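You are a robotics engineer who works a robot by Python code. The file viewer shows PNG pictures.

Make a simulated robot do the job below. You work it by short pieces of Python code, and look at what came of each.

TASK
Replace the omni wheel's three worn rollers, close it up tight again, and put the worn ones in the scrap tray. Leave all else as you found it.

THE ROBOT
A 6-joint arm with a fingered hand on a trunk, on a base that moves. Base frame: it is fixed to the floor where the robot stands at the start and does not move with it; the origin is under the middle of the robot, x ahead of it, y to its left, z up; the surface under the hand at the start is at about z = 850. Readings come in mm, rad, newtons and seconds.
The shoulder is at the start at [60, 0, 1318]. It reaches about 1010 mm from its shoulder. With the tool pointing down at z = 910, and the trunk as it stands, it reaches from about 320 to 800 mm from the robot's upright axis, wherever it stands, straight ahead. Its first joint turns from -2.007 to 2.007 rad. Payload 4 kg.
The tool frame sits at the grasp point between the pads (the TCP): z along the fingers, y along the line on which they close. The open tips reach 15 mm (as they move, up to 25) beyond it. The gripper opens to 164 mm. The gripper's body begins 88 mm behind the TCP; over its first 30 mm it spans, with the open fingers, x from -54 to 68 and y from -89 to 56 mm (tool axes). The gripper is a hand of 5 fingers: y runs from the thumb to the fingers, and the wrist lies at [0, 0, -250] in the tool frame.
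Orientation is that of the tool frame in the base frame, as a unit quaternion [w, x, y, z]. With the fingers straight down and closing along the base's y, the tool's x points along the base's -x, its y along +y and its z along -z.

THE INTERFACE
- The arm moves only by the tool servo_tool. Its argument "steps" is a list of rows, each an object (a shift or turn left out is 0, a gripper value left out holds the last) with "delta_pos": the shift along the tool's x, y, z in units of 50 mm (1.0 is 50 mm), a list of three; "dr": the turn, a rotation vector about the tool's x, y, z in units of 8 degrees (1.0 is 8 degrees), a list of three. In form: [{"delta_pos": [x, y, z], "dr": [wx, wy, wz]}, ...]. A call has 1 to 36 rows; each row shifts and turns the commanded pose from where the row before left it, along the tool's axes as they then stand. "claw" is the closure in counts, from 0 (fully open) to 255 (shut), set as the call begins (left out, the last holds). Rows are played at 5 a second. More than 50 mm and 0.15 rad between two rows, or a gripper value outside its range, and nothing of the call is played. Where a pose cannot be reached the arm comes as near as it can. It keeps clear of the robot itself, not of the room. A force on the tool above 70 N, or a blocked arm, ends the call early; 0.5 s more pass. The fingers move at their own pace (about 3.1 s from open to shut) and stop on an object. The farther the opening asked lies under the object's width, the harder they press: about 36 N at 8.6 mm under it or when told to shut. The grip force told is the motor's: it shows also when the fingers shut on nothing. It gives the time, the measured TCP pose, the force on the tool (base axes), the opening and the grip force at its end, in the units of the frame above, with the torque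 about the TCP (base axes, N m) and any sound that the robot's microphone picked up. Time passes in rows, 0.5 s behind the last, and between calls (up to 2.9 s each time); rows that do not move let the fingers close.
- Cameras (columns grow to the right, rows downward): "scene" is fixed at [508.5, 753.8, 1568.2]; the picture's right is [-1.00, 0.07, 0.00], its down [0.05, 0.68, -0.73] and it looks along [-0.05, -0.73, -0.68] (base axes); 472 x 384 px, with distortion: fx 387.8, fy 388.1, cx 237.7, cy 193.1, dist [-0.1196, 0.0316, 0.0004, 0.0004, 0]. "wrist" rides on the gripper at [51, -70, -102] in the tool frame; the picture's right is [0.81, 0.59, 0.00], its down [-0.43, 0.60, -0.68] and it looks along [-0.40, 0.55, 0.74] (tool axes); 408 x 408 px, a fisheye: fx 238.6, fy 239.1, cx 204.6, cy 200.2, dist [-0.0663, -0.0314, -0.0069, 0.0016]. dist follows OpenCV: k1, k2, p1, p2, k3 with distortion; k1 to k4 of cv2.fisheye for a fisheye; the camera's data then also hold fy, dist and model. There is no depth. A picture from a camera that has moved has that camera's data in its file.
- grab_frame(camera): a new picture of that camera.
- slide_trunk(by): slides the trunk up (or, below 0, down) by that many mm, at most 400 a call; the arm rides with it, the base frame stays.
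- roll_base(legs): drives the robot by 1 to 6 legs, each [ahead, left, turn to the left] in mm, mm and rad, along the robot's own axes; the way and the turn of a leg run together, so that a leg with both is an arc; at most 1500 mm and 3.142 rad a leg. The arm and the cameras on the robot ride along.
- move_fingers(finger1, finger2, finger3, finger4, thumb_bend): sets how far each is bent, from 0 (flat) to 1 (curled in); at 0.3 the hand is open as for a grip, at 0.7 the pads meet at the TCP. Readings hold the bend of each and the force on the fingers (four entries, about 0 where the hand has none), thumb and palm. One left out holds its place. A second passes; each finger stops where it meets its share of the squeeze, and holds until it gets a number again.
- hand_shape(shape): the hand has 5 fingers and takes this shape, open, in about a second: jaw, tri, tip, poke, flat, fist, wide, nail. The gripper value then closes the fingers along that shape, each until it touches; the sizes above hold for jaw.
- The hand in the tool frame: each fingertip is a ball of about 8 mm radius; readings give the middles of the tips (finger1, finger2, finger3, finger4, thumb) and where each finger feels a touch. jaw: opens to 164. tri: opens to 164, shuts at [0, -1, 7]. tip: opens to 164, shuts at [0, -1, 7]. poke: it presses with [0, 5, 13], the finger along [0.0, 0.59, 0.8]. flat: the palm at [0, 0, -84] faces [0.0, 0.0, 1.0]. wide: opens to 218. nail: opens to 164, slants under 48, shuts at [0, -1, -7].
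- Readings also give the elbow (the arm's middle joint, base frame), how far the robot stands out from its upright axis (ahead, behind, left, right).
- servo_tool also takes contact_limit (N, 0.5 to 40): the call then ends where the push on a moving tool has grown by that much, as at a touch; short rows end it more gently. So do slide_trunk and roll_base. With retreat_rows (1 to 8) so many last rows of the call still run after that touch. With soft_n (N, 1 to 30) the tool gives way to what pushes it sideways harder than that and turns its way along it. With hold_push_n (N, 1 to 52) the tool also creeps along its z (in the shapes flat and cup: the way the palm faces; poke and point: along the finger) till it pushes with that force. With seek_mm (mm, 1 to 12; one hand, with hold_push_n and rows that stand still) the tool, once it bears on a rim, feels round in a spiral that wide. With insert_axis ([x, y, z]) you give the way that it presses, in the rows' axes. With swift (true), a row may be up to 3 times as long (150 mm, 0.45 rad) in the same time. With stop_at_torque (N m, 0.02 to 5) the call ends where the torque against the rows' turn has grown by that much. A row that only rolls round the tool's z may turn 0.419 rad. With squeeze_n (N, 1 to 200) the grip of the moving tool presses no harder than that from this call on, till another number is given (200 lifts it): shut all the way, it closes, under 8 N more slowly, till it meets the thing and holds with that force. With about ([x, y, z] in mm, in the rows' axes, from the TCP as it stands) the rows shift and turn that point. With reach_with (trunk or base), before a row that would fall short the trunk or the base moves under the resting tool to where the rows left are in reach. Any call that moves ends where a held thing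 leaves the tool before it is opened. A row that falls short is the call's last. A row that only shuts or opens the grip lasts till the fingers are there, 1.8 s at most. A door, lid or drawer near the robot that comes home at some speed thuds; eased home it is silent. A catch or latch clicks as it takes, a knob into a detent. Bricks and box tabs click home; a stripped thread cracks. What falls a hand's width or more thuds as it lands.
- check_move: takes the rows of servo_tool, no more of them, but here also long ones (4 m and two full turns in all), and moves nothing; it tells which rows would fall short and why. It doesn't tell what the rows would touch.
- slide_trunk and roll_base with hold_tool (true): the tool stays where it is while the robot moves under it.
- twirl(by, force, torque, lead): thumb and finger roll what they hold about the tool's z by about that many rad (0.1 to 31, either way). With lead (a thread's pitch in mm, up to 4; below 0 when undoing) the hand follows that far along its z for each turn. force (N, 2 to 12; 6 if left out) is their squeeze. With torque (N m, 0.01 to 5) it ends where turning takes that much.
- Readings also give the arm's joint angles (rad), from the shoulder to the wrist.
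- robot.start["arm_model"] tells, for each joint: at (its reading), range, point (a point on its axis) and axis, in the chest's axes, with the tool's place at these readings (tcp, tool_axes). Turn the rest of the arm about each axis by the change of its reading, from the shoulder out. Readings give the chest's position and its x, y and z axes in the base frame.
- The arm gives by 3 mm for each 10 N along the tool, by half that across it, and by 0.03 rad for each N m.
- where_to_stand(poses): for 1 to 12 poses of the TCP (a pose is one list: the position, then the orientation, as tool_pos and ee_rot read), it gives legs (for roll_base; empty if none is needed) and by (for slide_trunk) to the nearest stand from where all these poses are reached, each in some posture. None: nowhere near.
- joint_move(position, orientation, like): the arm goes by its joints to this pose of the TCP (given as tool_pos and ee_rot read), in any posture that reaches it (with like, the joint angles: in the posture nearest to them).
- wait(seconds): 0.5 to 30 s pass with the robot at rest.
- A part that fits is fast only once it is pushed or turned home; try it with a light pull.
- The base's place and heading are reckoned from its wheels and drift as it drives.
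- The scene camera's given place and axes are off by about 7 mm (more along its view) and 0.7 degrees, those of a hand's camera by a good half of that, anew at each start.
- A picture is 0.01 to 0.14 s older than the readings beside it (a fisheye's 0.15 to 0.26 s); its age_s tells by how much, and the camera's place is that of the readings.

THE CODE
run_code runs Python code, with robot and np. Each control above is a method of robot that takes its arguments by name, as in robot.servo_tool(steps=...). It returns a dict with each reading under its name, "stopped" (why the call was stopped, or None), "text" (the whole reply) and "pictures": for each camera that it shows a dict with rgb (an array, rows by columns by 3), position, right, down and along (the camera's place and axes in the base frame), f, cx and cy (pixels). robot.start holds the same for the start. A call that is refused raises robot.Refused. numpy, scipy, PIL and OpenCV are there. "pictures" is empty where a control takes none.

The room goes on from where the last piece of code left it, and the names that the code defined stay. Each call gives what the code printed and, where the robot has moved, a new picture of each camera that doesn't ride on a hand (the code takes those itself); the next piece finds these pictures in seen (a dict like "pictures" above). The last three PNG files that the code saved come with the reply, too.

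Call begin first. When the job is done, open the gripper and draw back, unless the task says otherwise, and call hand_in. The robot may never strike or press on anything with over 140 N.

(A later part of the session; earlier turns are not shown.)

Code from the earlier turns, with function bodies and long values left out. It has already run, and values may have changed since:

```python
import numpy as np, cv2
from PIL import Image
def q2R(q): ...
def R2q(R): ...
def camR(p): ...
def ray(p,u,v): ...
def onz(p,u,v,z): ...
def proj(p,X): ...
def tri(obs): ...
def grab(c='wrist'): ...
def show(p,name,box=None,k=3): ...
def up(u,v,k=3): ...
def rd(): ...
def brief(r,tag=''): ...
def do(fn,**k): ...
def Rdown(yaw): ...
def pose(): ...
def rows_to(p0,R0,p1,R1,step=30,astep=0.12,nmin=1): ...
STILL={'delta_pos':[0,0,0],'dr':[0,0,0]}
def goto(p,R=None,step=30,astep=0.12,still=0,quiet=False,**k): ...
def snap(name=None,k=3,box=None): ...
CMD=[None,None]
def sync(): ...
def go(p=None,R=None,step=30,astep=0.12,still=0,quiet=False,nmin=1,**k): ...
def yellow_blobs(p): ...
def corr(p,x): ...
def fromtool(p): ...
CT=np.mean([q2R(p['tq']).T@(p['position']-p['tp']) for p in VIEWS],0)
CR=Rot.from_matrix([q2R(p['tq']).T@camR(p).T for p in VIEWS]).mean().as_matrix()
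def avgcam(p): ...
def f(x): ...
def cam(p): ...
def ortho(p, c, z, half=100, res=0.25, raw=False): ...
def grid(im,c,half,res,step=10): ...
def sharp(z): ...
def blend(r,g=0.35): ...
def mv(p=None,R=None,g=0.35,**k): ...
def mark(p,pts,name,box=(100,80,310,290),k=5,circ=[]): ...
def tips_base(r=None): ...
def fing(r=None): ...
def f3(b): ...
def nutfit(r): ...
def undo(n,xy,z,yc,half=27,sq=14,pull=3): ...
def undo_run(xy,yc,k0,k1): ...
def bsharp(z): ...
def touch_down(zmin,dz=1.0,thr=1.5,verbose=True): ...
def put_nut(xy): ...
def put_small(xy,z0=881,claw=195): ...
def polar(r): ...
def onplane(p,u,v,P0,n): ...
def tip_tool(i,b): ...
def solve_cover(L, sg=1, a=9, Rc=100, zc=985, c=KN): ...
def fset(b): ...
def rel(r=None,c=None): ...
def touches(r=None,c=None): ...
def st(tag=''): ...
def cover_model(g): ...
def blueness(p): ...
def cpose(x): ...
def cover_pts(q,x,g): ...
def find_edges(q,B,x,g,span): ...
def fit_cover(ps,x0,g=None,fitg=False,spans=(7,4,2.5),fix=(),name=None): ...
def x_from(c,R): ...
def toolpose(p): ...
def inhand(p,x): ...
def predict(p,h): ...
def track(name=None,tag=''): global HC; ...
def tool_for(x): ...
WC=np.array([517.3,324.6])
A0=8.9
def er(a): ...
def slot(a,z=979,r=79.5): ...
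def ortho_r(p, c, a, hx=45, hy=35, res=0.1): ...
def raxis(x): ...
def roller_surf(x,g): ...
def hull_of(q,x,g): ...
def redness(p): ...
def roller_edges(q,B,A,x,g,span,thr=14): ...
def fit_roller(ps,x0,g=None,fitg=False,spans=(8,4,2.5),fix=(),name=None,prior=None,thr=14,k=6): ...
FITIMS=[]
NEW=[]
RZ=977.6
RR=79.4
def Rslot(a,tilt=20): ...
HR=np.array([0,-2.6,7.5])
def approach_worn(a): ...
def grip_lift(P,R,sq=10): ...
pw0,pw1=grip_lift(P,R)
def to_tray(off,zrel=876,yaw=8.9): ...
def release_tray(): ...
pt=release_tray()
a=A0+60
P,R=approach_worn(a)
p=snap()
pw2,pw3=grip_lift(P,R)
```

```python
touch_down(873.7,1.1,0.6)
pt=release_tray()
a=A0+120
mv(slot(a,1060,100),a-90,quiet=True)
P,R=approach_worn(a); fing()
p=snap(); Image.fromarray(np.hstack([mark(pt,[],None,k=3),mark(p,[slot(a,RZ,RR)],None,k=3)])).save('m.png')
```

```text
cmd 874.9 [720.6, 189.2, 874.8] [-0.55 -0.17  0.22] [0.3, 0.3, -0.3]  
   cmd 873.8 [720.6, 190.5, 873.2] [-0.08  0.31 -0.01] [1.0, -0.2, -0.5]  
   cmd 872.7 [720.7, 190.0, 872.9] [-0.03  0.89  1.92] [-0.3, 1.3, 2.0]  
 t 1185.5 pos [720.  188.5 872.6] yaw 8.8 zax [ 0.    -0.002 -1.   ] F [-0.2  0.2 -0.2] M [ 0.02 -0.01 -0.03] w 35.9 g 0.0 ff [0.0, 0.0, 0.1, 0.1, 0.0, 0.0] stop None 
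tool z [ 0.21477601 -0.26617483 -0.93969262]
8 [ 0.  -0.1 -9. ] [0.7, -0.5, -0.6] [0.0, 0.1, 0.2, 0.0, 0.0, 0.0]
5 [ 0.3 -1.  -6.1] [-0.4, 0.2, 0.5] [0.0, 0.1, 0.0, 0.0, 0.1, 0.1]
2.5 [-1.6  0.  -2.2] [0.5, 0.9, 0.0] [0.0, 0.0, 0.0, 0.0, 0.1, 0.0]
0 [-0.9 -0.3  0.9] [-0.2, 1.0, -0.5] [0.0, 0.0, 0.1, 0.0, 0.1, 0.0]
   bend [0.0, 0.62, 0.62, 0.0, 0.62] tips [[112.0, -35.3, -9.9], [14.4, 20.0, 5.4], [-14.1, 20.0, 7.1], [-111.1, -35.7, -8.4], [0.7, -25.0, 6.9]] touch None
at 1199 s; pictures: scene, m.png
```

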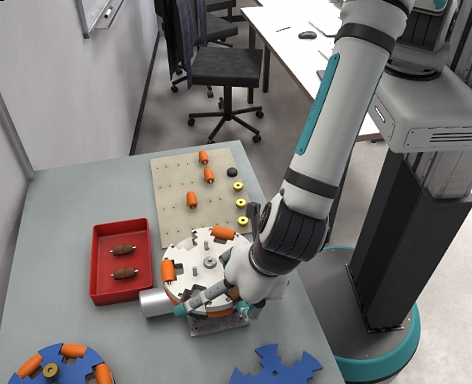

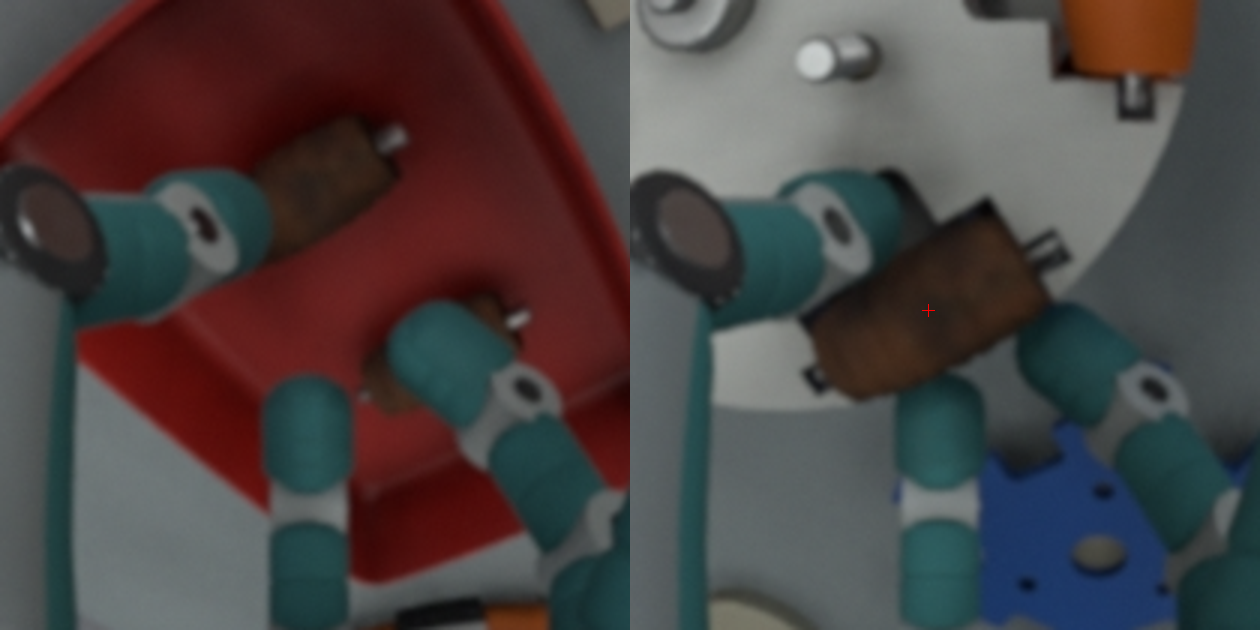

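```python
pw4,pw5=grip_lift(P,R)
if rd()['grip_force']>5 and CMD[0][2]>P[2]+20: to_tray(4,894)
```

```text
t 1201.0 pos [465.1 390.7 982.9] yaw 39.0 zax [ 0.219 -0.265 -0.939] F [ 0.2 -0.5  0.1] M [ 0.03  0.03 -0.02] w 21.5 g 10.0 ff [0.2, 5.8, 5.9, 0.0, 11.0, 0.0] stop None 
   bend [0.2, 0.64, 0.64, 0.26, 0.65] tips [[96.0, -31.2, 2.6], [10.8, 15.9, 7.7], [-11.3, 16.0, 7.7], [-90.1, -29.4, 3.2], [0.1, -19.2, 7.1]] touch [None, [11.4, 12.1, 6.6], [-10.9, 10.7, 7.0], None, [-0.2, -14.9, 6.6]]
2 [464.9, 391.1, 984.4] [0.32, -0.41, -0.5] 21.4 [0.0, 5.8, 5.8, 0.0, 11.1, 0.1]  
4 [465.6, 391.3, 987.3] [-0.24, -0.31, -0.72] 21.7 [0.0, 6.0, 5.8, 0.0, 11.1, 0.0]  
7 [464.2, 392.3, 990.0] [0.3, -0.42, -0.62] 22.9 [0.0, 5.8, 5.9, 0.0, 11.1, 0.1]  
11 [465.1, 392.7, 994.2] [0.16, 0.06, 0.07] 22.8 [0.0, 5.6, 6.0, 0.0, 10.9, 0.0]  
16 [465.1, 390.3, 998.6] [-0.06, 0.35, -0.38] 22.8 [0.1, 5.5, 6.0, 0.0, 11.0, 0.0]  
25 [465.0, 391.4, 1007.7] [0.05, 0.24, -0.72] 22.8 [0.1, 5.8, 6.3, 0.1, 11.5, 0.0]  
   bend [0.2, 0.64, 0.64, 0.27, 0.64] tips [[96.0, -31.2, 2.6], [11.4, 15.9, 7.5], [-11.2, 16.1, 7.2], [-89.1, -29.3, 5.4], [0.0, -19.8, 6.9]] touch [None, [11.2, 9.7, 7.0], [-10.6, 10.0, 6.7], None, [-0.5, -14.4, 6.8]]
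cmd [714.4 224.  930. ] t 1215.0 pos [713.9 223.2 929.1] yaw 8.9 zax [-0.002 -0.    -1.   ] F [-0.5 -0.6 -0.6] M [0.   0.02 0.01] w 22.4 g 10.3 ff [0.0, 5.2, 6.3, 0.0, 11.5, 0.0] stop None 
918.0 [713.0, 223.0, 916.6] [0.41, -0.07, -0.51] [0.0, 5.4, 6.2, 0.0, 11.4, 0.1] 
912.0 [714.1, 223.8, 911.4] [-0.27, -0.15, -0.63] [0.0, 5.4, 6.2, 0.0, 11.5, 0.0] 
906.0 [714.3, 223.6, 905.8] [-0.1, -0.11, -0.28] [0.0, 5.3, 6.3, 0.1, 11.4, 0.0] 
900.0 [714.5, 224.2, 899.4] [0.08, -0.28, -0.68] [0.0, 5.3, 6.2, 0.1, 11.4, 0.0] 
894.0 [714.9, 224.3, 894.0] [-0.16, -0.06, -0.39] [0.0, 5.4, 6.2, 0.0, 11.5, 0.0]
at 1220 s; pictures: scene, m.png, s.png
```

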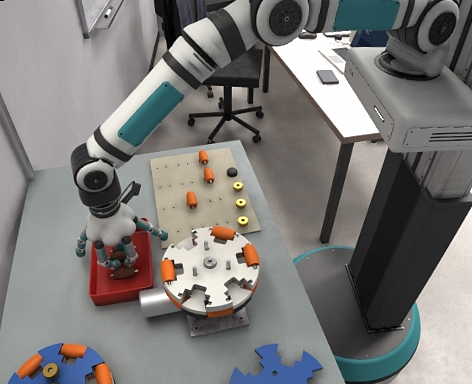

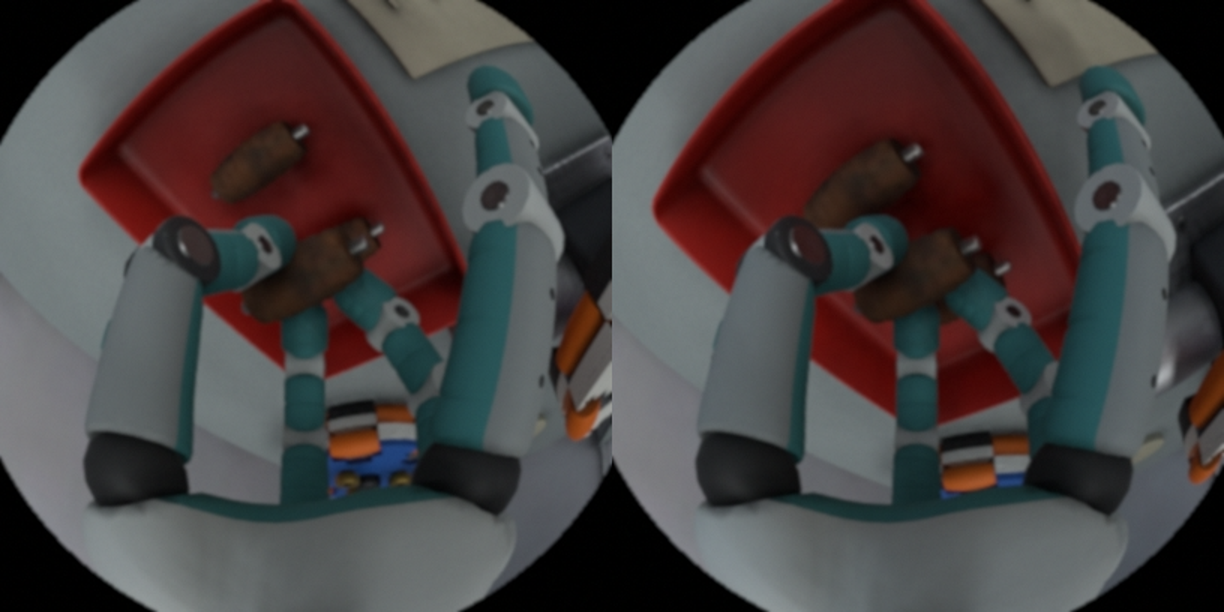

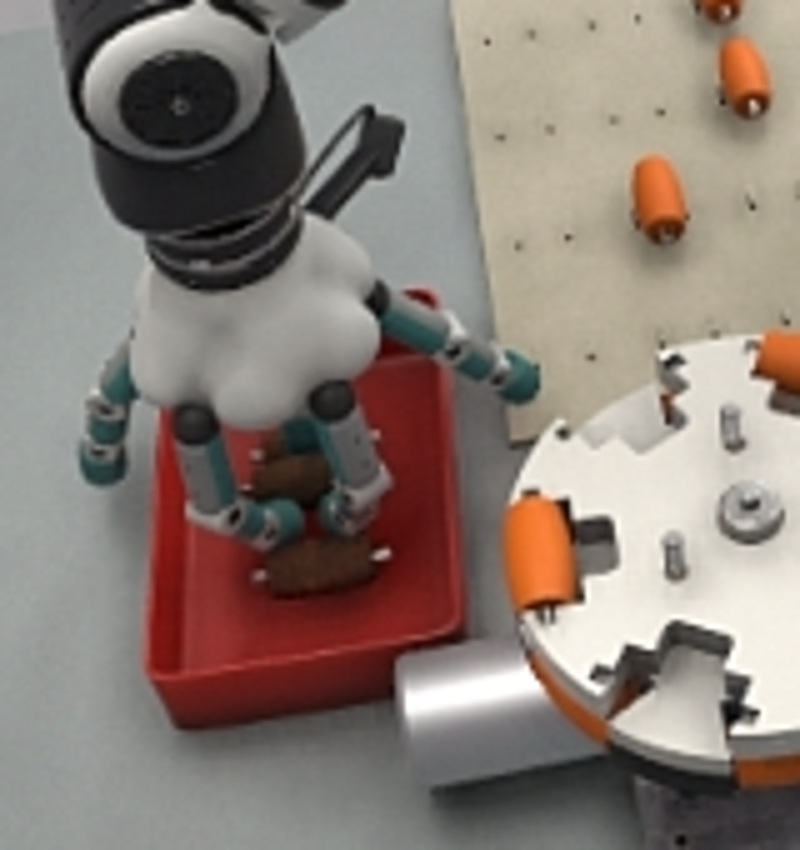

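```python
go(CMD[0]-[0,0,3],None,still=2)
pt=release_tray()
def approach_new(x):
    R=Rdown(-81.1); P=np.r_[x[:2],868.3]-R@HR
    mv([P[0],P[1],1060],R,step=20,quiet=True,claw=197)
    mv(P+[0,0,60],R,step=20,quiet=True)
    mv(P+[0,0,28],R,step=8,quiet=True)
    p=snap(); xx,_,n,e=fit_roller([p],np.r_[x[:2],868.5,x[3],0],fix=(2,4),spans=(6,3,2.5),name='',k=4); print('seen',np.round(xx,1),'was',np.round(x,1),n,e)
    im=FITIMS[0]
    if np.linalg.norm(xx[:2]-x[:2])>3: return None,None,im
    P=np.r_[(x[:2]+xx[:2])/2,868.3]-R@HR
    for d in (16,8,3,0):
        r=mv(P+[0,0,d],R,step=4,still=1,quiet=True,g=0.2 if d>3 else 0); print(d,np.round(np.array(r['tool_pos'])-P,1),r['contact_force'],r['finger forces'])
        if np.linalg.norm(r['contact_force'])>4: break
    return P,R,im
GR=np.array([22.5,12.5,9.5])
P,R,im=approach_new(NEW[2])
p=snap(); Image.fromarray(np.hstack([cv2.resize(pt['rgb'],(630,630),interpolation=cv2.INTER_CUBIC),mark(p,[NEW[2][:3]],None,k=3)])).save('m.png'); Image.fromarray(im).save('f.png')
```

```text
cmd [714.4 224.  891. ] t 1220.2 pos [714.7 223.9 890.2] yaw 8.9 zax [-0.002 -0.    -1.   ] F [-0.8  0.1 -0.1] M [-0.01 -0.02  0.01] w 22.8 g 10.2 ff [0.0, 5.5, 6.2, 0.1, 11.4, 0.0] stop None 
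 t 1222.2 pos [714.8 223.9 890.6] yaw 8.9 zax [-0.002 -0.    -1.   ] F [ 0.3  0.3 -0.2] M [-0.03 -0.03 -0.01] w 36.4 g 0.0 ff [0.1, 0.1, 0.0, 0.0, 0.0, 0.0] stop None 
seen [561.   35.3 868.5  99.3   0. ] was [559.7  35.  869.1  99.1   0. ] 55 0.2377119277738302
16 [-0.8 -0.3 15.3] [0.9, -0.4, 0.4] [0.0, 0.0, 0.1, 0.1, 0.0, 0.0]
8 [-1.3 -1.4  8. ] [0.0, -0.2, -0.4] [0.1, 0.0, 0.0, 0.1, 0.0, 0.0]
3 [-1.1 -1.   2.3] [1.0, 0.9, 0.5] [0.0, 0.1, 0.0, 0.0, 0.1, 0.1]
0 [ 0.1 -0.5 -1.2] [0.0, -0.4, -0.1] [0.0, 0.0, 0.0, 0.0, 0.0, 0.1]
at 1237 s; pictures: scene, m.png, f.png
```

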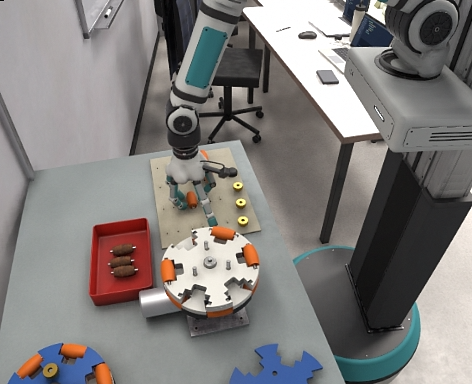

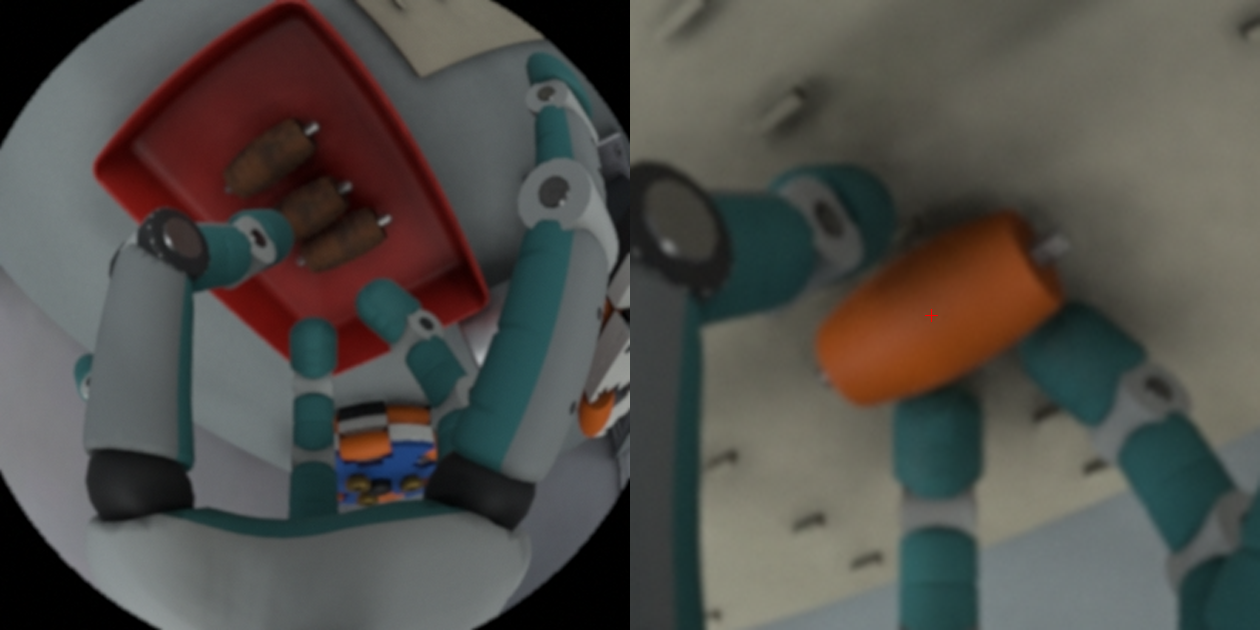

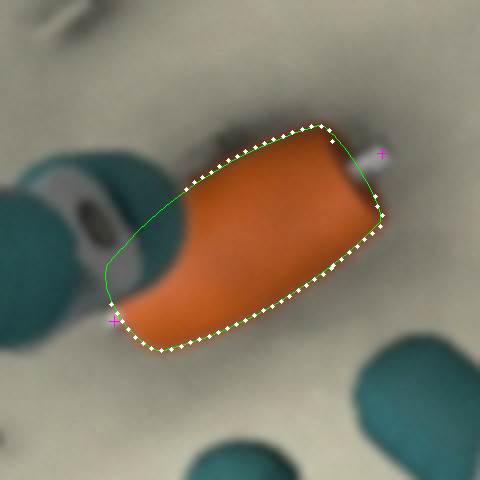

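```python
pn0,pn1=grip_lift(P,R)
def toolcam(p):
    # the picture with its camera in the tool frame (nominal mount, to be corrected by cam())
    q=dict(p); q['tp']=np.zeros(3); q['tq']=np.array([0,0,1.,0]); R=q2R(q['tq']); q['position']=R@CT; q['right'],q['down'],q['along']=(R@CR).T; return q
R00=np.diag([-1.,1,-1])
def roller_in_hand(p,g=None,thr=14,name=''):
    x,_,n,e=fit_roller([toolcam(p)],np.r_[R00@HR,0,0],g=g,spans=(6,3,2.5),thr=thr,name=name,k=4,prior=lambda x:np.array([(x[2]+7.2)/4,x[4]/6]))
    c=R00@x[:3]; ax=-(R00@raxis(x)); print('in hand',np.round(c,2),'axis',np.round(ax,3),n,'%.2f'%e); return c,ax
ims=[]
for p in (pw1,pw3,pw5): roller_in_hand(p,g=[22.3,11.9,9.2],thr=9); ims.append(FITIMS[0])
for p in (pn0,pn1): HRN=roller_in_hand(p); ims.append(FITIMS[0])
Image.fromarray(np.hstack([ims[1],ims[3],ims[4]])).save('f.png')
```

```text
t 1239.4 pos [563.2  35.  874.9] yaw -81.1 zax [-0.001 -0.002 -1.   ] F [ 0.5 -0.5  0.7] M [0.01 0.01 0.  ] w 26.8 g 9.5 ff [0.0, 4.9, 3.6, 0.0, 8.1, 0.0] stop None 
   bend [0.25, 0.65, 0.65, 0.2, 0.63] tips [[90.7, -29.7, 4.3], [10.9, 15.7, 6.1], [-10.6, 15.2, 5.5], [-95.5, -31.4, 3.4], [-0.3, -20.9, 5.7]] touch [None, [10.1, 10.2, 5.6], [-10.5, 9.9, 5.4], None, [0.3, -14.5, 6.4]]
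2 [561.5, 34.9, 877.3] [0.01, 0.19, 0.22] 26.7 [0.1, 5.3, 3.6, 0.0, 8.5, 0.1]  
4 [562.9, 35.2, 879.3] [0.2, 0.12, -0.46] 26.7 [0.1, 5.3, 3.6, 0.0, 8.4, 0.0]  
7 [562.9, 34.2, 881.5] [0.14, -0.29, -0.09] 26.7 [0.1, 5.2, 3.6, 0.0, 8.6, 0.1]  
11 [562.0, 33.2, 885.0] [-0.27, 0.37, -0.32] 26.8 [0.0, 5.7, 3.7, 0.1, 9.2, 0.0]  
16 [563.5, 33.6, 891.8] [0.12, 0.07, -0.35] 26.8 [0.1, 5.8, 3.7, 0.0, 9.2, 0.0]  
25 [562.6, 34.4, 900.6] [0.29, 0.07, -0.1] 26.5 [0.0, 5.9, 3.4, 0.0, 9.3, 0.0]  
   bend [0.27, 0.65, 0.65, 0.2, 0.63] tips [[89.2, -29.2, 4.9], [11.5, 15.3, 6.3], [-12.0, 15.9, 6.6], [-95.5, -31.4, 3.4], [-0.3, -20.9, 5.7]] touch [None, [10.6, 10.2, 5.3], [-10.6, 9.3, 5.2], None, [0.1, -15.0, 5.8]]
in hand [ 0.52 -2.52  6.92] axis [ 0.997 -0.036 -0.074] 40 0.26
in hand [-1.35 -2.9   6.49] axis [ 0.985 -0.095 -0.146] 40 0.19
in hand [ 0.64 -3.12  5.87] axis [ 0.999 -0.018 -0.029] 39 0.24
in hand [ 1.63 -3.79  3.95] axis [ 0.999 -0.023 -0.024] 50 0.14
in hand [ 1.28 -3.48  4.87] axis [ 1.    -0.014 -0.021] 51 0.16
at 1245 s; pictures: scene, m.png, f.png
```

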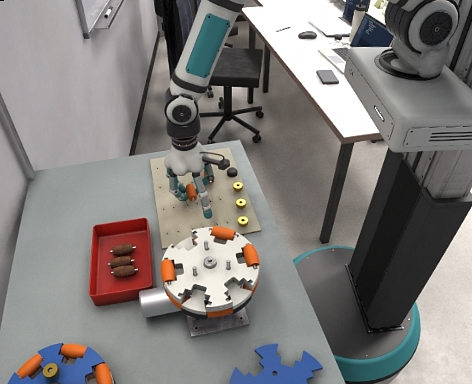

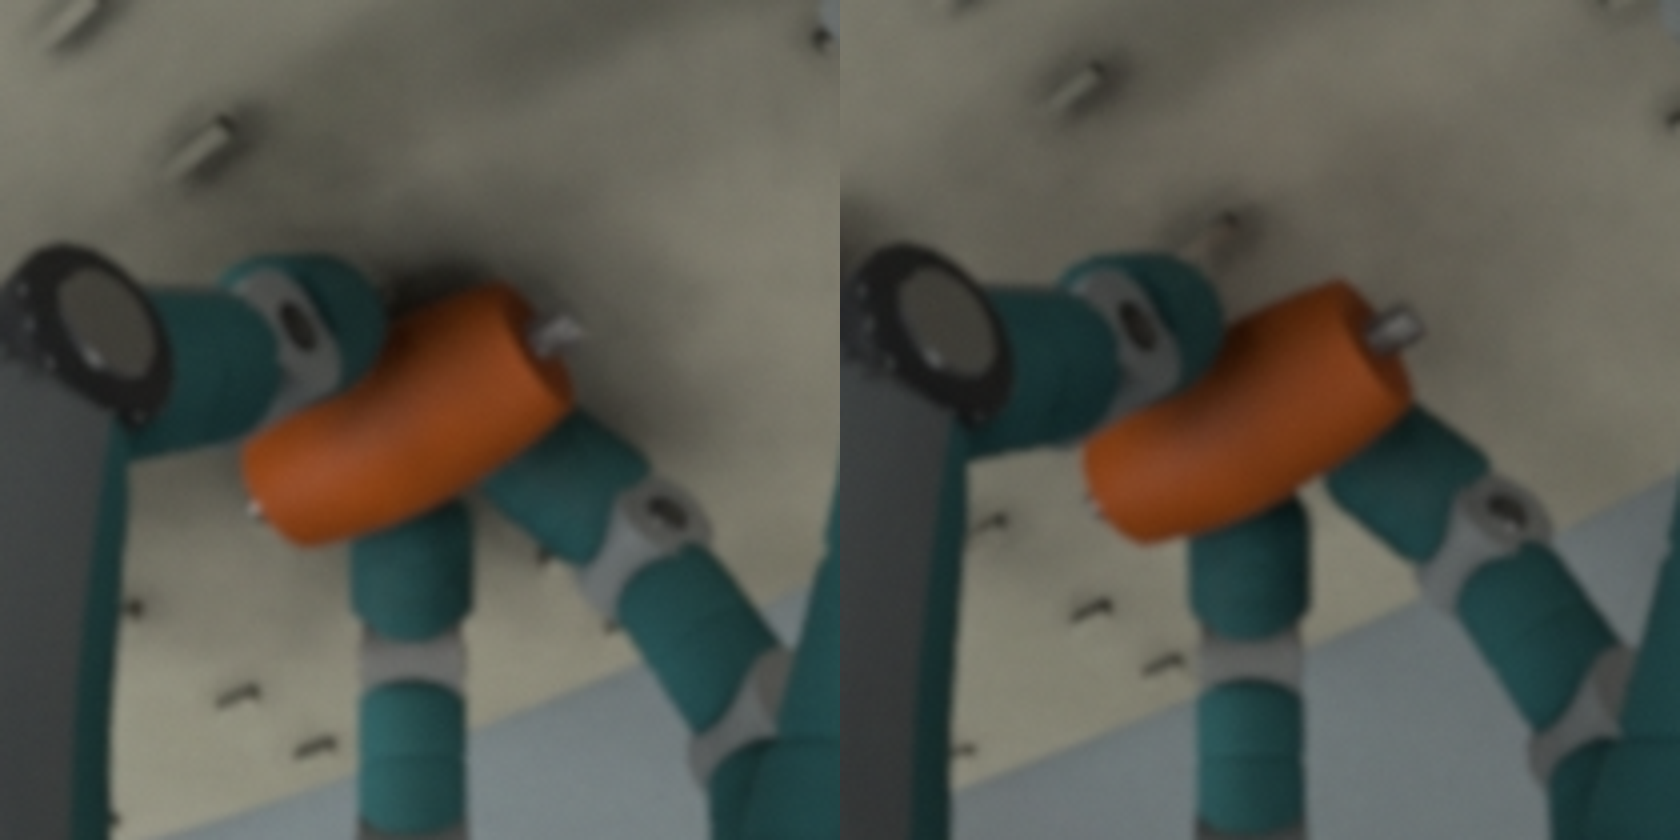

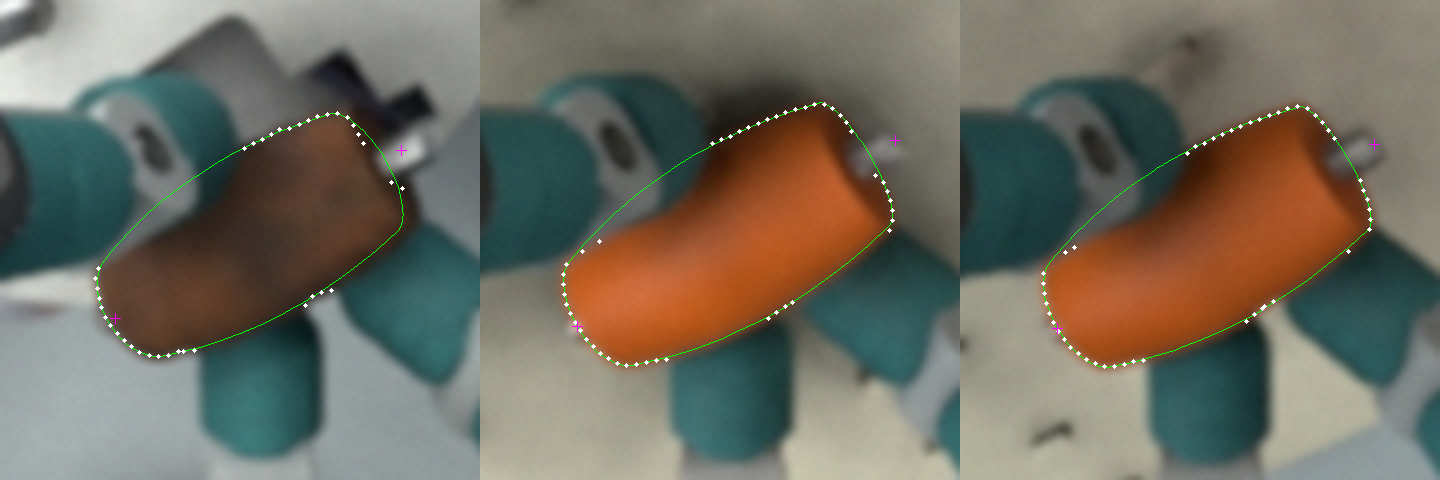

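```python
def insert(a,hr=np.array([0.2,-2.4,7.0])):
    R=Rslot(a); P=slot(a,RZ,RR)-R@hr
    mv([CMD[0][0],CMD[0][1],1060],None,step=15,quiet=True)
    mv([P[0],P[1],1060],R,step=15,quiet=True)
    mv(P+[0,0,35],R,step=8,quiet=True)
    mv(P+[0,0,25],R,step=4,quiet=True,g=0.25)
    p0=snap(); roller_in_hand(p0)
    for dz in (18,14,11,8,6,4,2,0.5):
        r=go(P+[0,0,dz],R,still=2,quiet=True); print(dz,np.round(np.array(r['tool_pos'])-P,1),r['mean force'],r['gripper_width'],r['finger forces'],r['stopped'] or '',r.get('sound',''))
        if r['stopped'] or np.linalg.norm(r['mean force'])>2.5: break
        if dz>15: blend(r,0.2)
    p1=snap(); roller_in_hand(p1)
    Image.fromarray(np.hstack([mark(p0,[],None,k=4),mark(p1,[],None,k=4)])).save('m.png')
    return P,R
a=A0+120
P,R=insert(a)
```

```text
in hand [ 1.5  -3.85  4.3 ] axis [ 0.999 -0.029 -0.019] 49 0.18
18 [ 0.6 -0.2 16.1] [-0.15, 0.1, -0.29] 26.4 [0.0, 7.0, 3.0, 0.0, 9.6, 0.0]  
14 [ 0.4 -0.1 12.7] [-0.22, -0.39, -0.63] 26.4 [0.0, 6.9, 3.0, 0.0, 9.6, 0.0]  
11 [-0.7 -0.1 10.4] [0.04, -0.07, -0.34] 26.4 [0.1, 6.9, 3.0, 0.0, 9.6, 0.0]  
8 [0.2 0.4 8.4] [0.18, -0.25, 1.87] 26.5 [0.1, 7.1, 2.9, 0.1, 10.4, 0.1]  
6 [-0.2  0.2  6.2] [0.91, 1.1, 3.5] 26.5 [0.0, 7.8, 2.3, 0.0, 11.0, 0.0]  
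in hand [ 1.29 -3.79  4.32] axis [ 0.991 -0.034 -0.131] 47 0.09
at 1260 s; pictures: scene, m.png
```

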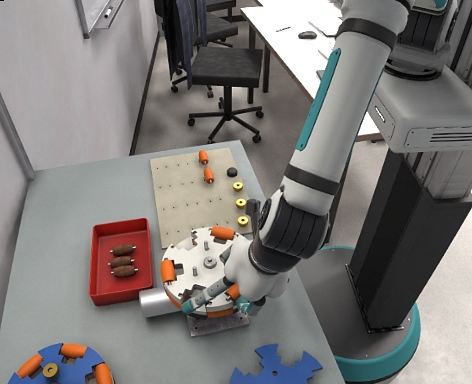

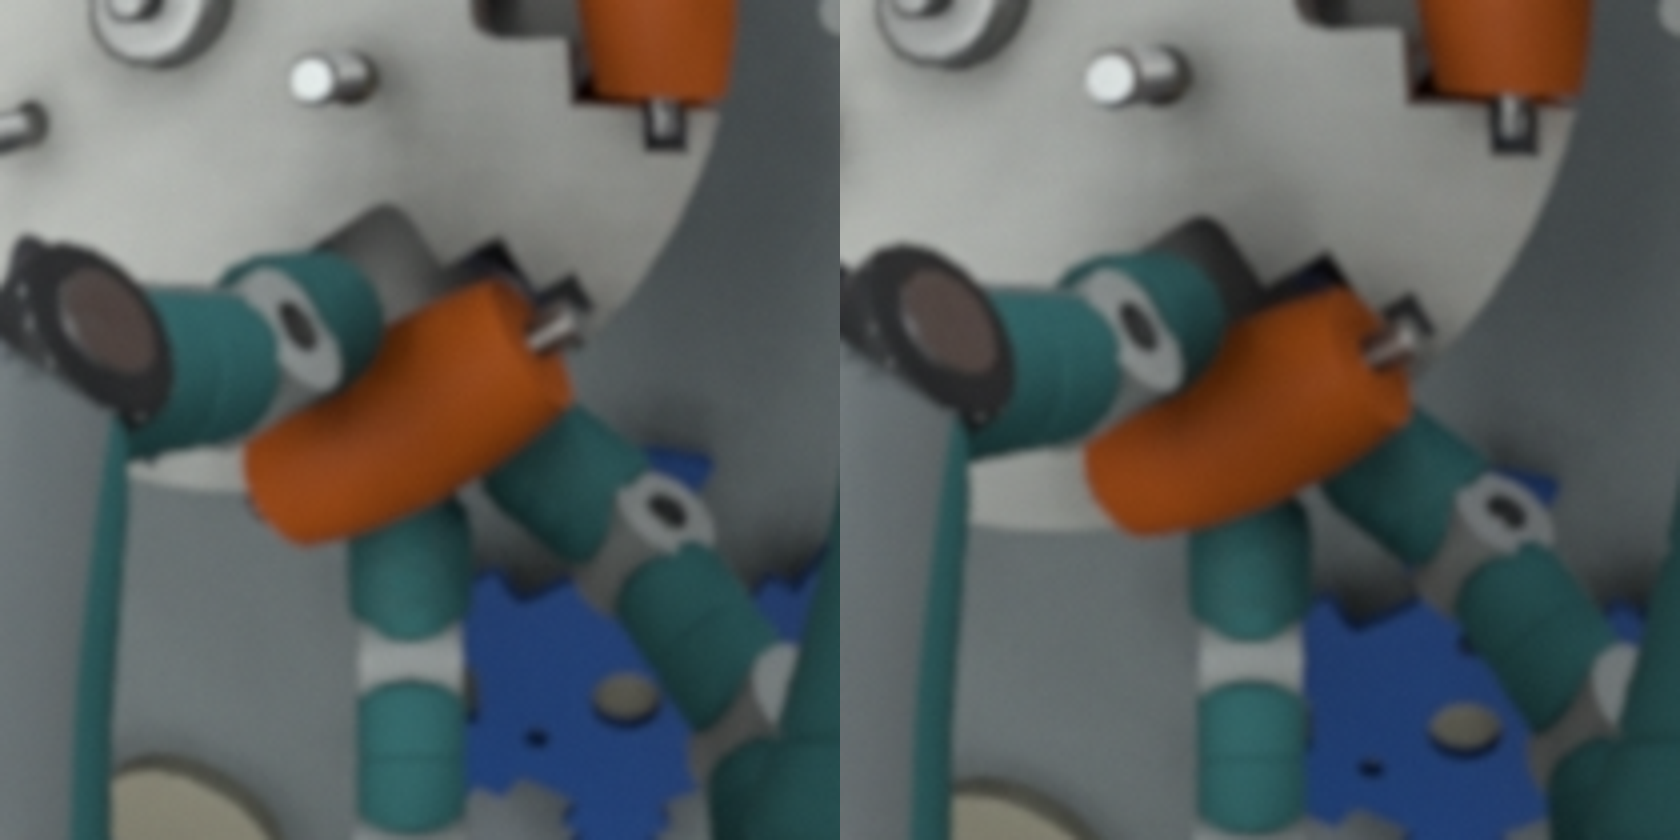

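```python
r=go(P+[0,0,16],R,step=4,still=2)
p=snap(); c,ax=roller_in_hand(p); im1=FITIMS[0]
def slot_outline(a,z=981.3):
    pts=[(-23.4,8.5),(-23.4,3.25),(-30.5,3.25),(-30.5,-3.25),(-23.4,-3.25),(-23.4,-13.1),(-12.5,-13.1),(-12.5,-28.1),(12.5,-28.1),(12.5,-13.1),(23.4,-13.1),(23.4,-3.25),(30.5,-3.25),(30.5,3.25),(23.4,3.25),(23.4,8.5)]
    return np.array([slot(a,z,RR)+t*er(a+90)+rr*er(a) for t,rr in pts])
def draw_slots(p,angs,box=(140,70,310,240),k=6,extra=None):
    q=cam(p); im=np.array(Image.fromarray(p['rgb']).crop(box).resize(((box[2]-box[0])*k,(box[3]-box[1])*k),Image.BICUBIC)); im=np.clip(im*1.4,0,255).astype(np.uint8)
    for a in angs: cv2.polylines(im,[np.round((proj(q,slot_outline(a))-box[:2]+.5)*k-.5).astype(np.int32)],False,(0,255,0),1)
    return im
Image.fromarray(np.hstack([draw_slots(pw4,[a,a+60],k=5),draw_slots(p,[a,a+60],k=5)])).save('m.png'); Image.fromarray(im1).save('f.png'); fing()
```

```text
cmd [464.7 390.1 999.4] t 1261.7 pos [465.  390.2 998.5] yaw 39.1 zax [ 0.216 -0.268 -0.939] F [ 0.4  0.8 -0.7] M [-0.01  0.    0.  ] w 26.1 g 10.1 ff [0.0, 7.0, 3.1, 0.1, 9.8, 0.0] stop None 
in hand [ 1.25 -3.49  4.78] axis [ 0.999 -0.023 -0.029] 46 0.20
   bend [0.27, 0.65, 0.64, 0.2, 0.63] tips [[89.2, -29.2, 4.9], [11.5, 15.3, 6.3], [-12.0, 15.9, 6.6], [-95.5, -31.4, 3.4], [-0.3, -20.9, 5.7]] touch [None, [9.7, 10.1, 6.3], [-10.9, 10.2, 6.8], None, [0.2, -15.0, 6.7]]
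at 1262 s; pictures: scene, m.png, f.png
```

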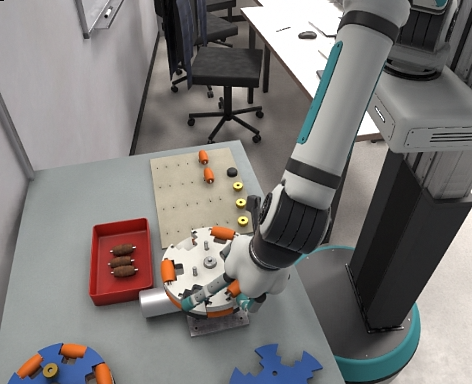

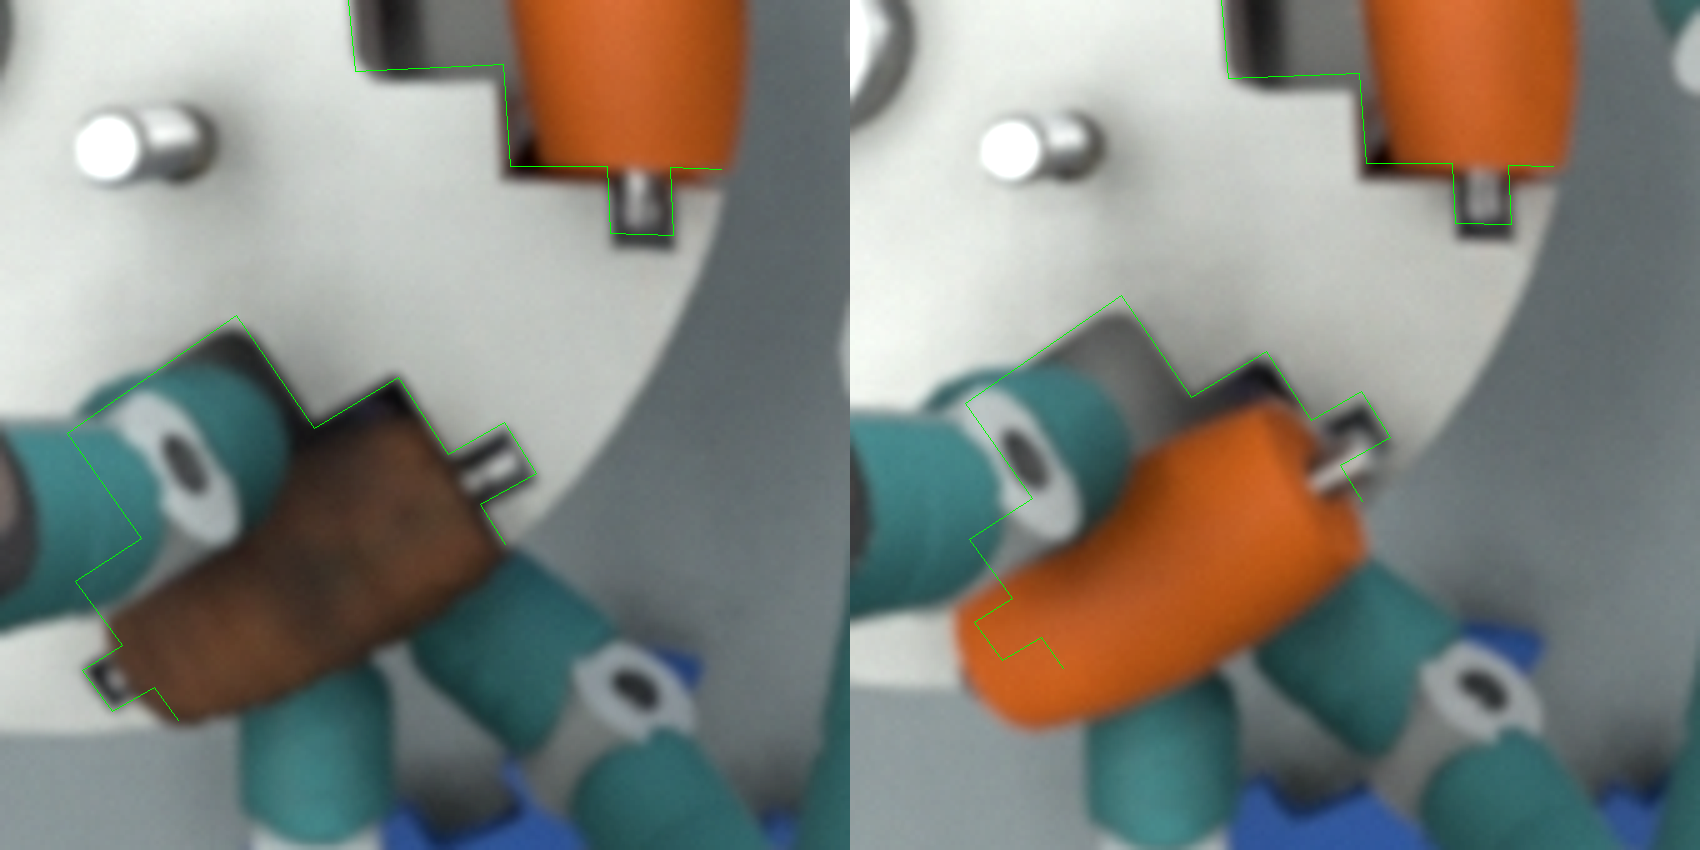

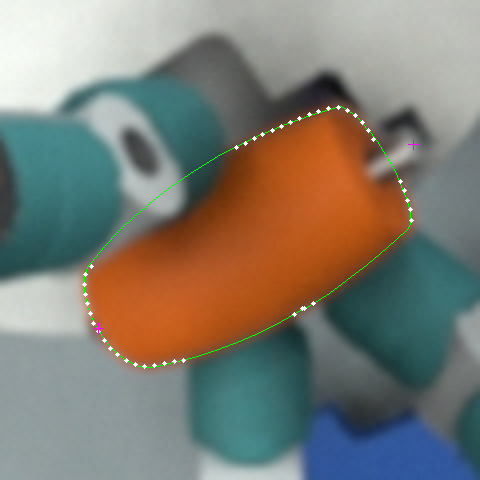

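```python
def lower(P,R,dzs=(13,10,8,6,4,2,0.5,-1),lim=2.5):
    for dz in dzs:
        r=go(P+[0,0,dz],R,still=2,quiet=True); F=np.array(r['mean force'])
        print(dz,np.round(np.array(r['tool_pos'])-P,1),'Fz',F[2],'Fx(tool) %.2f Frad %.2f'%(F@R[:,0],F@np.cross([0,0,1],R[:,0])*-1),r['gripper_width'],r['finger forces'],r['stopped'] or '',r.get('sound',''))
        if r['stopped'] or np.linalg.norm(F)>lim: break
    p1=snap(); roller_in_hand(p1); return dz,p1
P=P-1.5*R[:,0]
go(P+[0,0,16],R,still=1,quiet=True)
dz,p1=lower(P,R)
Image.fromarray(np.hstack([draw_slots(pw4,[],k=5),draw_slots(p1,[],k=5)])).save('m.png')
```

```text
13 [-0.5  0.2 12.4] Fz 0.03 Fx(tool) 0.01 Frad -0.14 26.7 [0.0, 6.7, 2.7, 0.0, 9.1, 0.0]  
10 [0.8 0.5 8.8] Fz -0.03 Fx(tool) 0.41 Frad 0.34 26.1 [0.0, 6.9, 2.8, 0.0, 9.4, 0.1]  
8 [0.7 1.1 7.4] Fz -0.4 Fx(tool) -0.48 Frad 0.06 26.5 [0.0, 7.1, 3.0, 0.0, 9.8, 0.0]  
6 [-0.8  0.   7.1] Fz -0.27 Fx(tool) 0.01 Frad -0.52 26.4 [0.0, 6.9, 2.9, 0.0, 9.4, 0.0]  
4 [-1.8 -0.5  3.1] Fz -0.28 Fx(tool) 0.02 Frad -0.05 28.1 [0.1, 6.9, 2.8, 0.1, 9.3, 0.1]  
2 [-1.5 -0.7  3.2] Fz -0.2 Fx(tool) 0.37 Frad -0.46 26.9 [0.0, 6.7, 2.8, 0.0, 9.4, 0.1]  
0.5 [-0.9 -1.7  0.6] Fz -0.29 Fx(tool) 0.18 Frad -0.54 26.9 [0.0, 6.6, 2.7, 0.1, 9.4, 0.0]  
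-1 [-1.2 -0.9 -1.4] Fz 0.21 Fx(tool) 0.63 Frad -0.30 26.9 [0.0, 6.4, 2.8, 0.0, 9.5, 0.1]  
in hand [-2.34 -0.79  8.96] axis [ 0.998 -0.054 -0.02 ] 46 0.25
at 1271 s; pictures: scene, m.png
```

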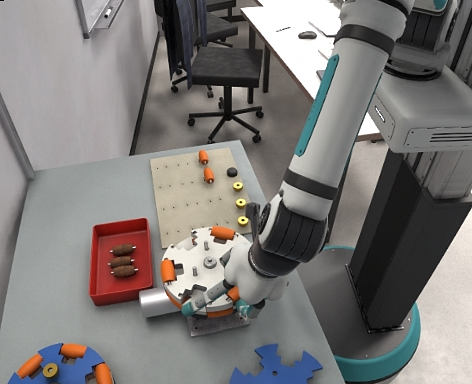

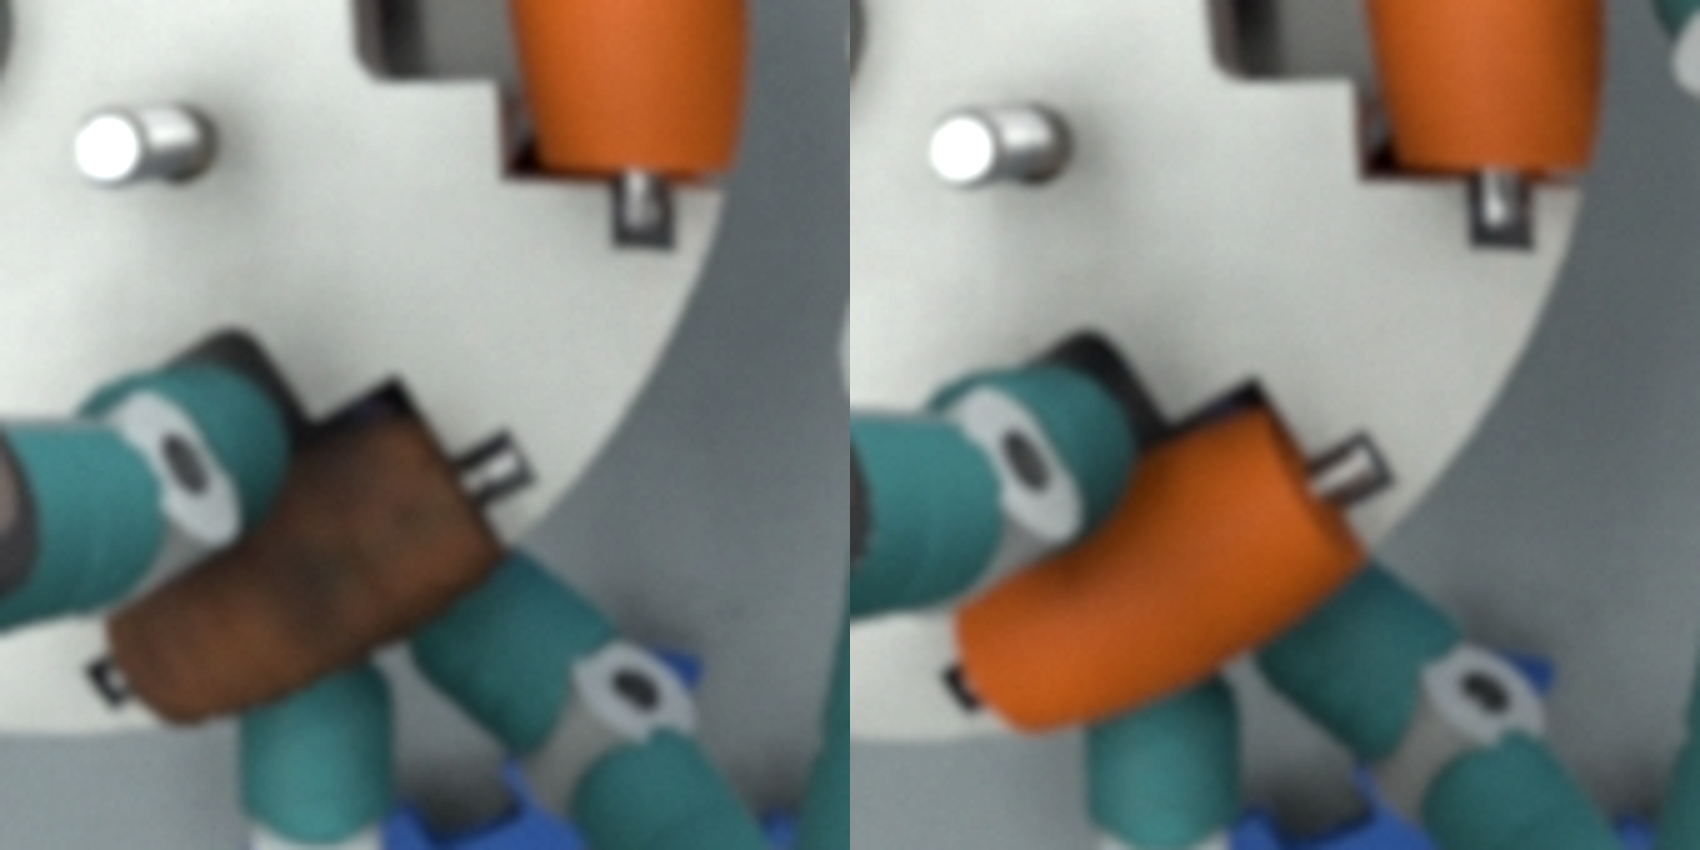

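```python
def seat_release(P,R,a):
    dz,_=lower(P,R,dzs=(-2,-3),lim=1.2)
    go(CMD[0]+[0,0,0.7],None,quiet=True)
    r=do('servo_tool',steps=[STILL]*4,claw=203); brief(r)
    P1=CMD[0].copy()
    for d in (4,9,16,30):
        r=go(P1-R[:,2]*d,R,step=4,still=1,quiet=True); print(d,r['contact_force'],r['finger forces'],r['stopped'] or '')
    o=R@np.array([22,18,0.])
    mv(P1-R[:,2]*45+o,R,step=10,quiet=True)
    p=snap(); x,_,n,e=fit_roller([p],np.r_[slot(a,RZ,RR),a+90,0],spans=(4,2.5),fix=(2,4)); d=x[:3]-np.r_[WC,0]; print('seated r %.2f t %.2f yaw %.1f'%(d@er(a),d@er(a+90),x[3]-a-90),n,e)
    Image.fromarray(draw_slots(p,[],box=(90,20,310,240),k=4)).save('m.png')
    mv([CMD[0][0],CMD[0][1],1060],None,step=15,quiet=True)
seat_release(P,R,a)
```

```text
-2 [ 0.4  0.1 -0.8] Fz 0.98 Fx(tool) 0.24 Frad -0.84 27.1 [0.0, 6.6, 2.9, 0.1, 10.5, 0.0]  
in hand [-3.22  0.06 10.61] axis [ 0.998 -0.012  0.061] 42 0.24
 t 1274.3 pos [465.5 391.3 981.1] yaw 39.0 zax [ 0.217 -0.266 -0.939] F [-0.2 -0.3  0.9] M [ 0.02 -0.01 -0.02] w 35.0 g 0.1 ff [0.0, 0.1, 0.0, 0.0, 0.0, 0.0] stop None 
4 [0.5, 0.2, 0.1] [0.0, 0.0, 0.1, 0.1, 0.0, 0.1] 
9 [0.3, 0.2, 0.6] [0.0, 0.1, 0.1, 0.1, 0.0, 0.0] 
16 [0.1, -0.4, 1.6] [0.1, 0.0, 0.1, 0.0, 0.0, 0.0] 
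30 [-0.9, -0.2, -0.3] [0.1, 0.0, 0.0, 0.0, 0.0, 0.1] 
seated r 80.88 t 0.61 yaw -1.6 22 0.14771295298741904
at 1281 s; pictures: scene, m.png
```

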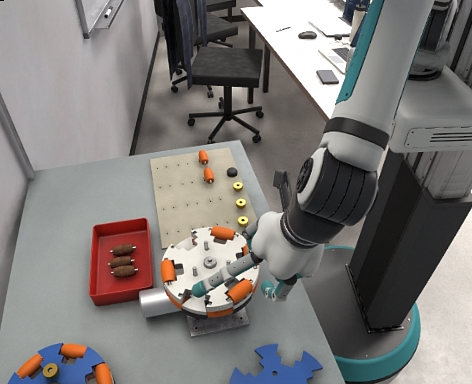

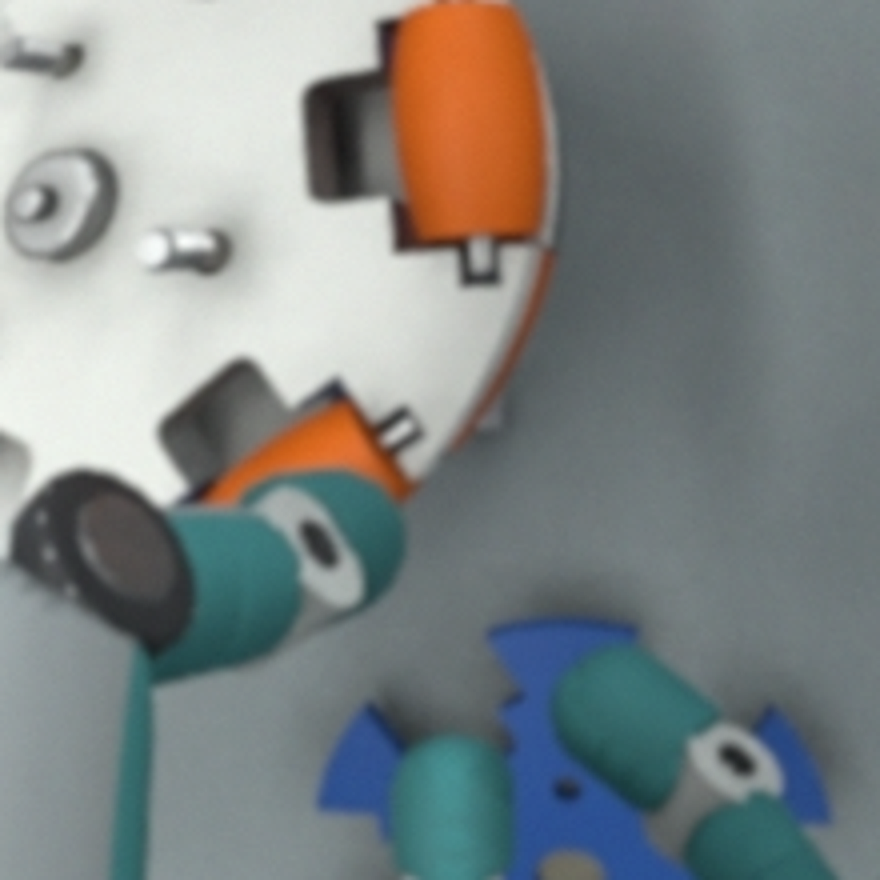

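```python
P,R,im=approach_new(NEW[1]); Image.fromarray(im).save('f.png')
if P is not None:
    pn0,pn1=grip_lift(P,R); c,ax=roller_in_hand(pn1)
```

```text
seen [512.1 -58.3 868.5  99.2   0. ] was [512.1 -58.2 868.6  98.8   0. ] 53 0.20843560567737995
16 [-0.7 -0.9 16.5] [-0.4, 0.2, 0.3] [0.1, 0.1, 0.0, 0.1, 0.0, 0.1]
8 [ 1.  -0.9  9.2] [0.2, 0.0, -1.0] [0.0, 0.0, 0.0, 0.1, 0.1, 0.0]
3 [-0.2  0.3  3.7] [0.3, 0.5, -0.1] [0.0, 0.1, 0.0, 0.0, 0.0, 0.0]
0 [ 0.3 -1.2  0.6] [0.0, -0.8, 0.1] [0.1, 0.1, 0.0, 0.0, 0.0, 0.0]
 t 1295.7 pos [515.  -59.  876.5] yaw -80.9 zax [ 0.  0. -1.] F [ 1.   0.2 -0.2] M [ 0.03 -0.01  0.03] w 22.1 g 9.9 ff [0.0, 5.0, 6.9, 0.0, 11.1, 0.0] stop None 
   bend [0.22, 0.64, 0.64, 0.27, 0.65] tips [[95.0, -31.1, 2.5], [11.2, 17.6, 5.6], [-10.5, 16.0, 7.0], [-89.4, -29.4, 4.8], [-0.6, -19.4, 6.5]] touch [None, [10.0, 11.0, 7.2], [-10.0, 9.6, 7.2], None, [-0.2, -14.2, 7.1]]
2 [515.3, -56.9, 877.1] [0.22, 0.24, -0.18] 22.1 [0.0, 5.5, 7.0, 0.0, 11.8, 0.1]  
4 [515.5, -57.3, 878.7] [0.42, 0.26, -0.51] 22.1 [0.0, 5.4, 7.1, 0.1, 11.9, 0.0]  
7 [514.9, -58.0, 880.9] [0.15, -0.07, -0.33] 22.1 [0.0, 5.3, 7.1, 0.0, 11.9, 0.0]  
11 [516.4, -57.4, 886.3] [-0.2, -0.25, -0.6] 22.5 [0.0, 5.1, 7.4, 0.0, 12.3, 0.1]  
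16 [514.7, -58.6, 890.5] [-0.22, 0.09, -0.02] 22.5 [0.0, 5.0, 7.5, 0.0, 12.3, 0.1]  
25 [516.1, -58.2, 900.2] [-0.56, 0.05, -0.26] 22.4 [0.0, 4.8, 6.9, 0.0, 11.8, 0.0]  
   bend [0.26, 0.64, 0.64, 0.27, 0.65] tips [[89.8, -28.8, 5.2], [12.1, 15.9, 6.3], [-11.1, 14.4, 7.3], [-89.4, -29.4, 4.8], [-0.8, -19.9, 6.4]] touch [None, [10.8, 10.9, 5.7], [-10.5, 10.3, 6.9], None, [0.4, -14.1, 6.8]]
in hand [ 1.44 -2.98  5.15] axis [ 0.999  0.023 -0.029] 47 0.18
at 1302 s; pictures: scene, f.png, m.png
```

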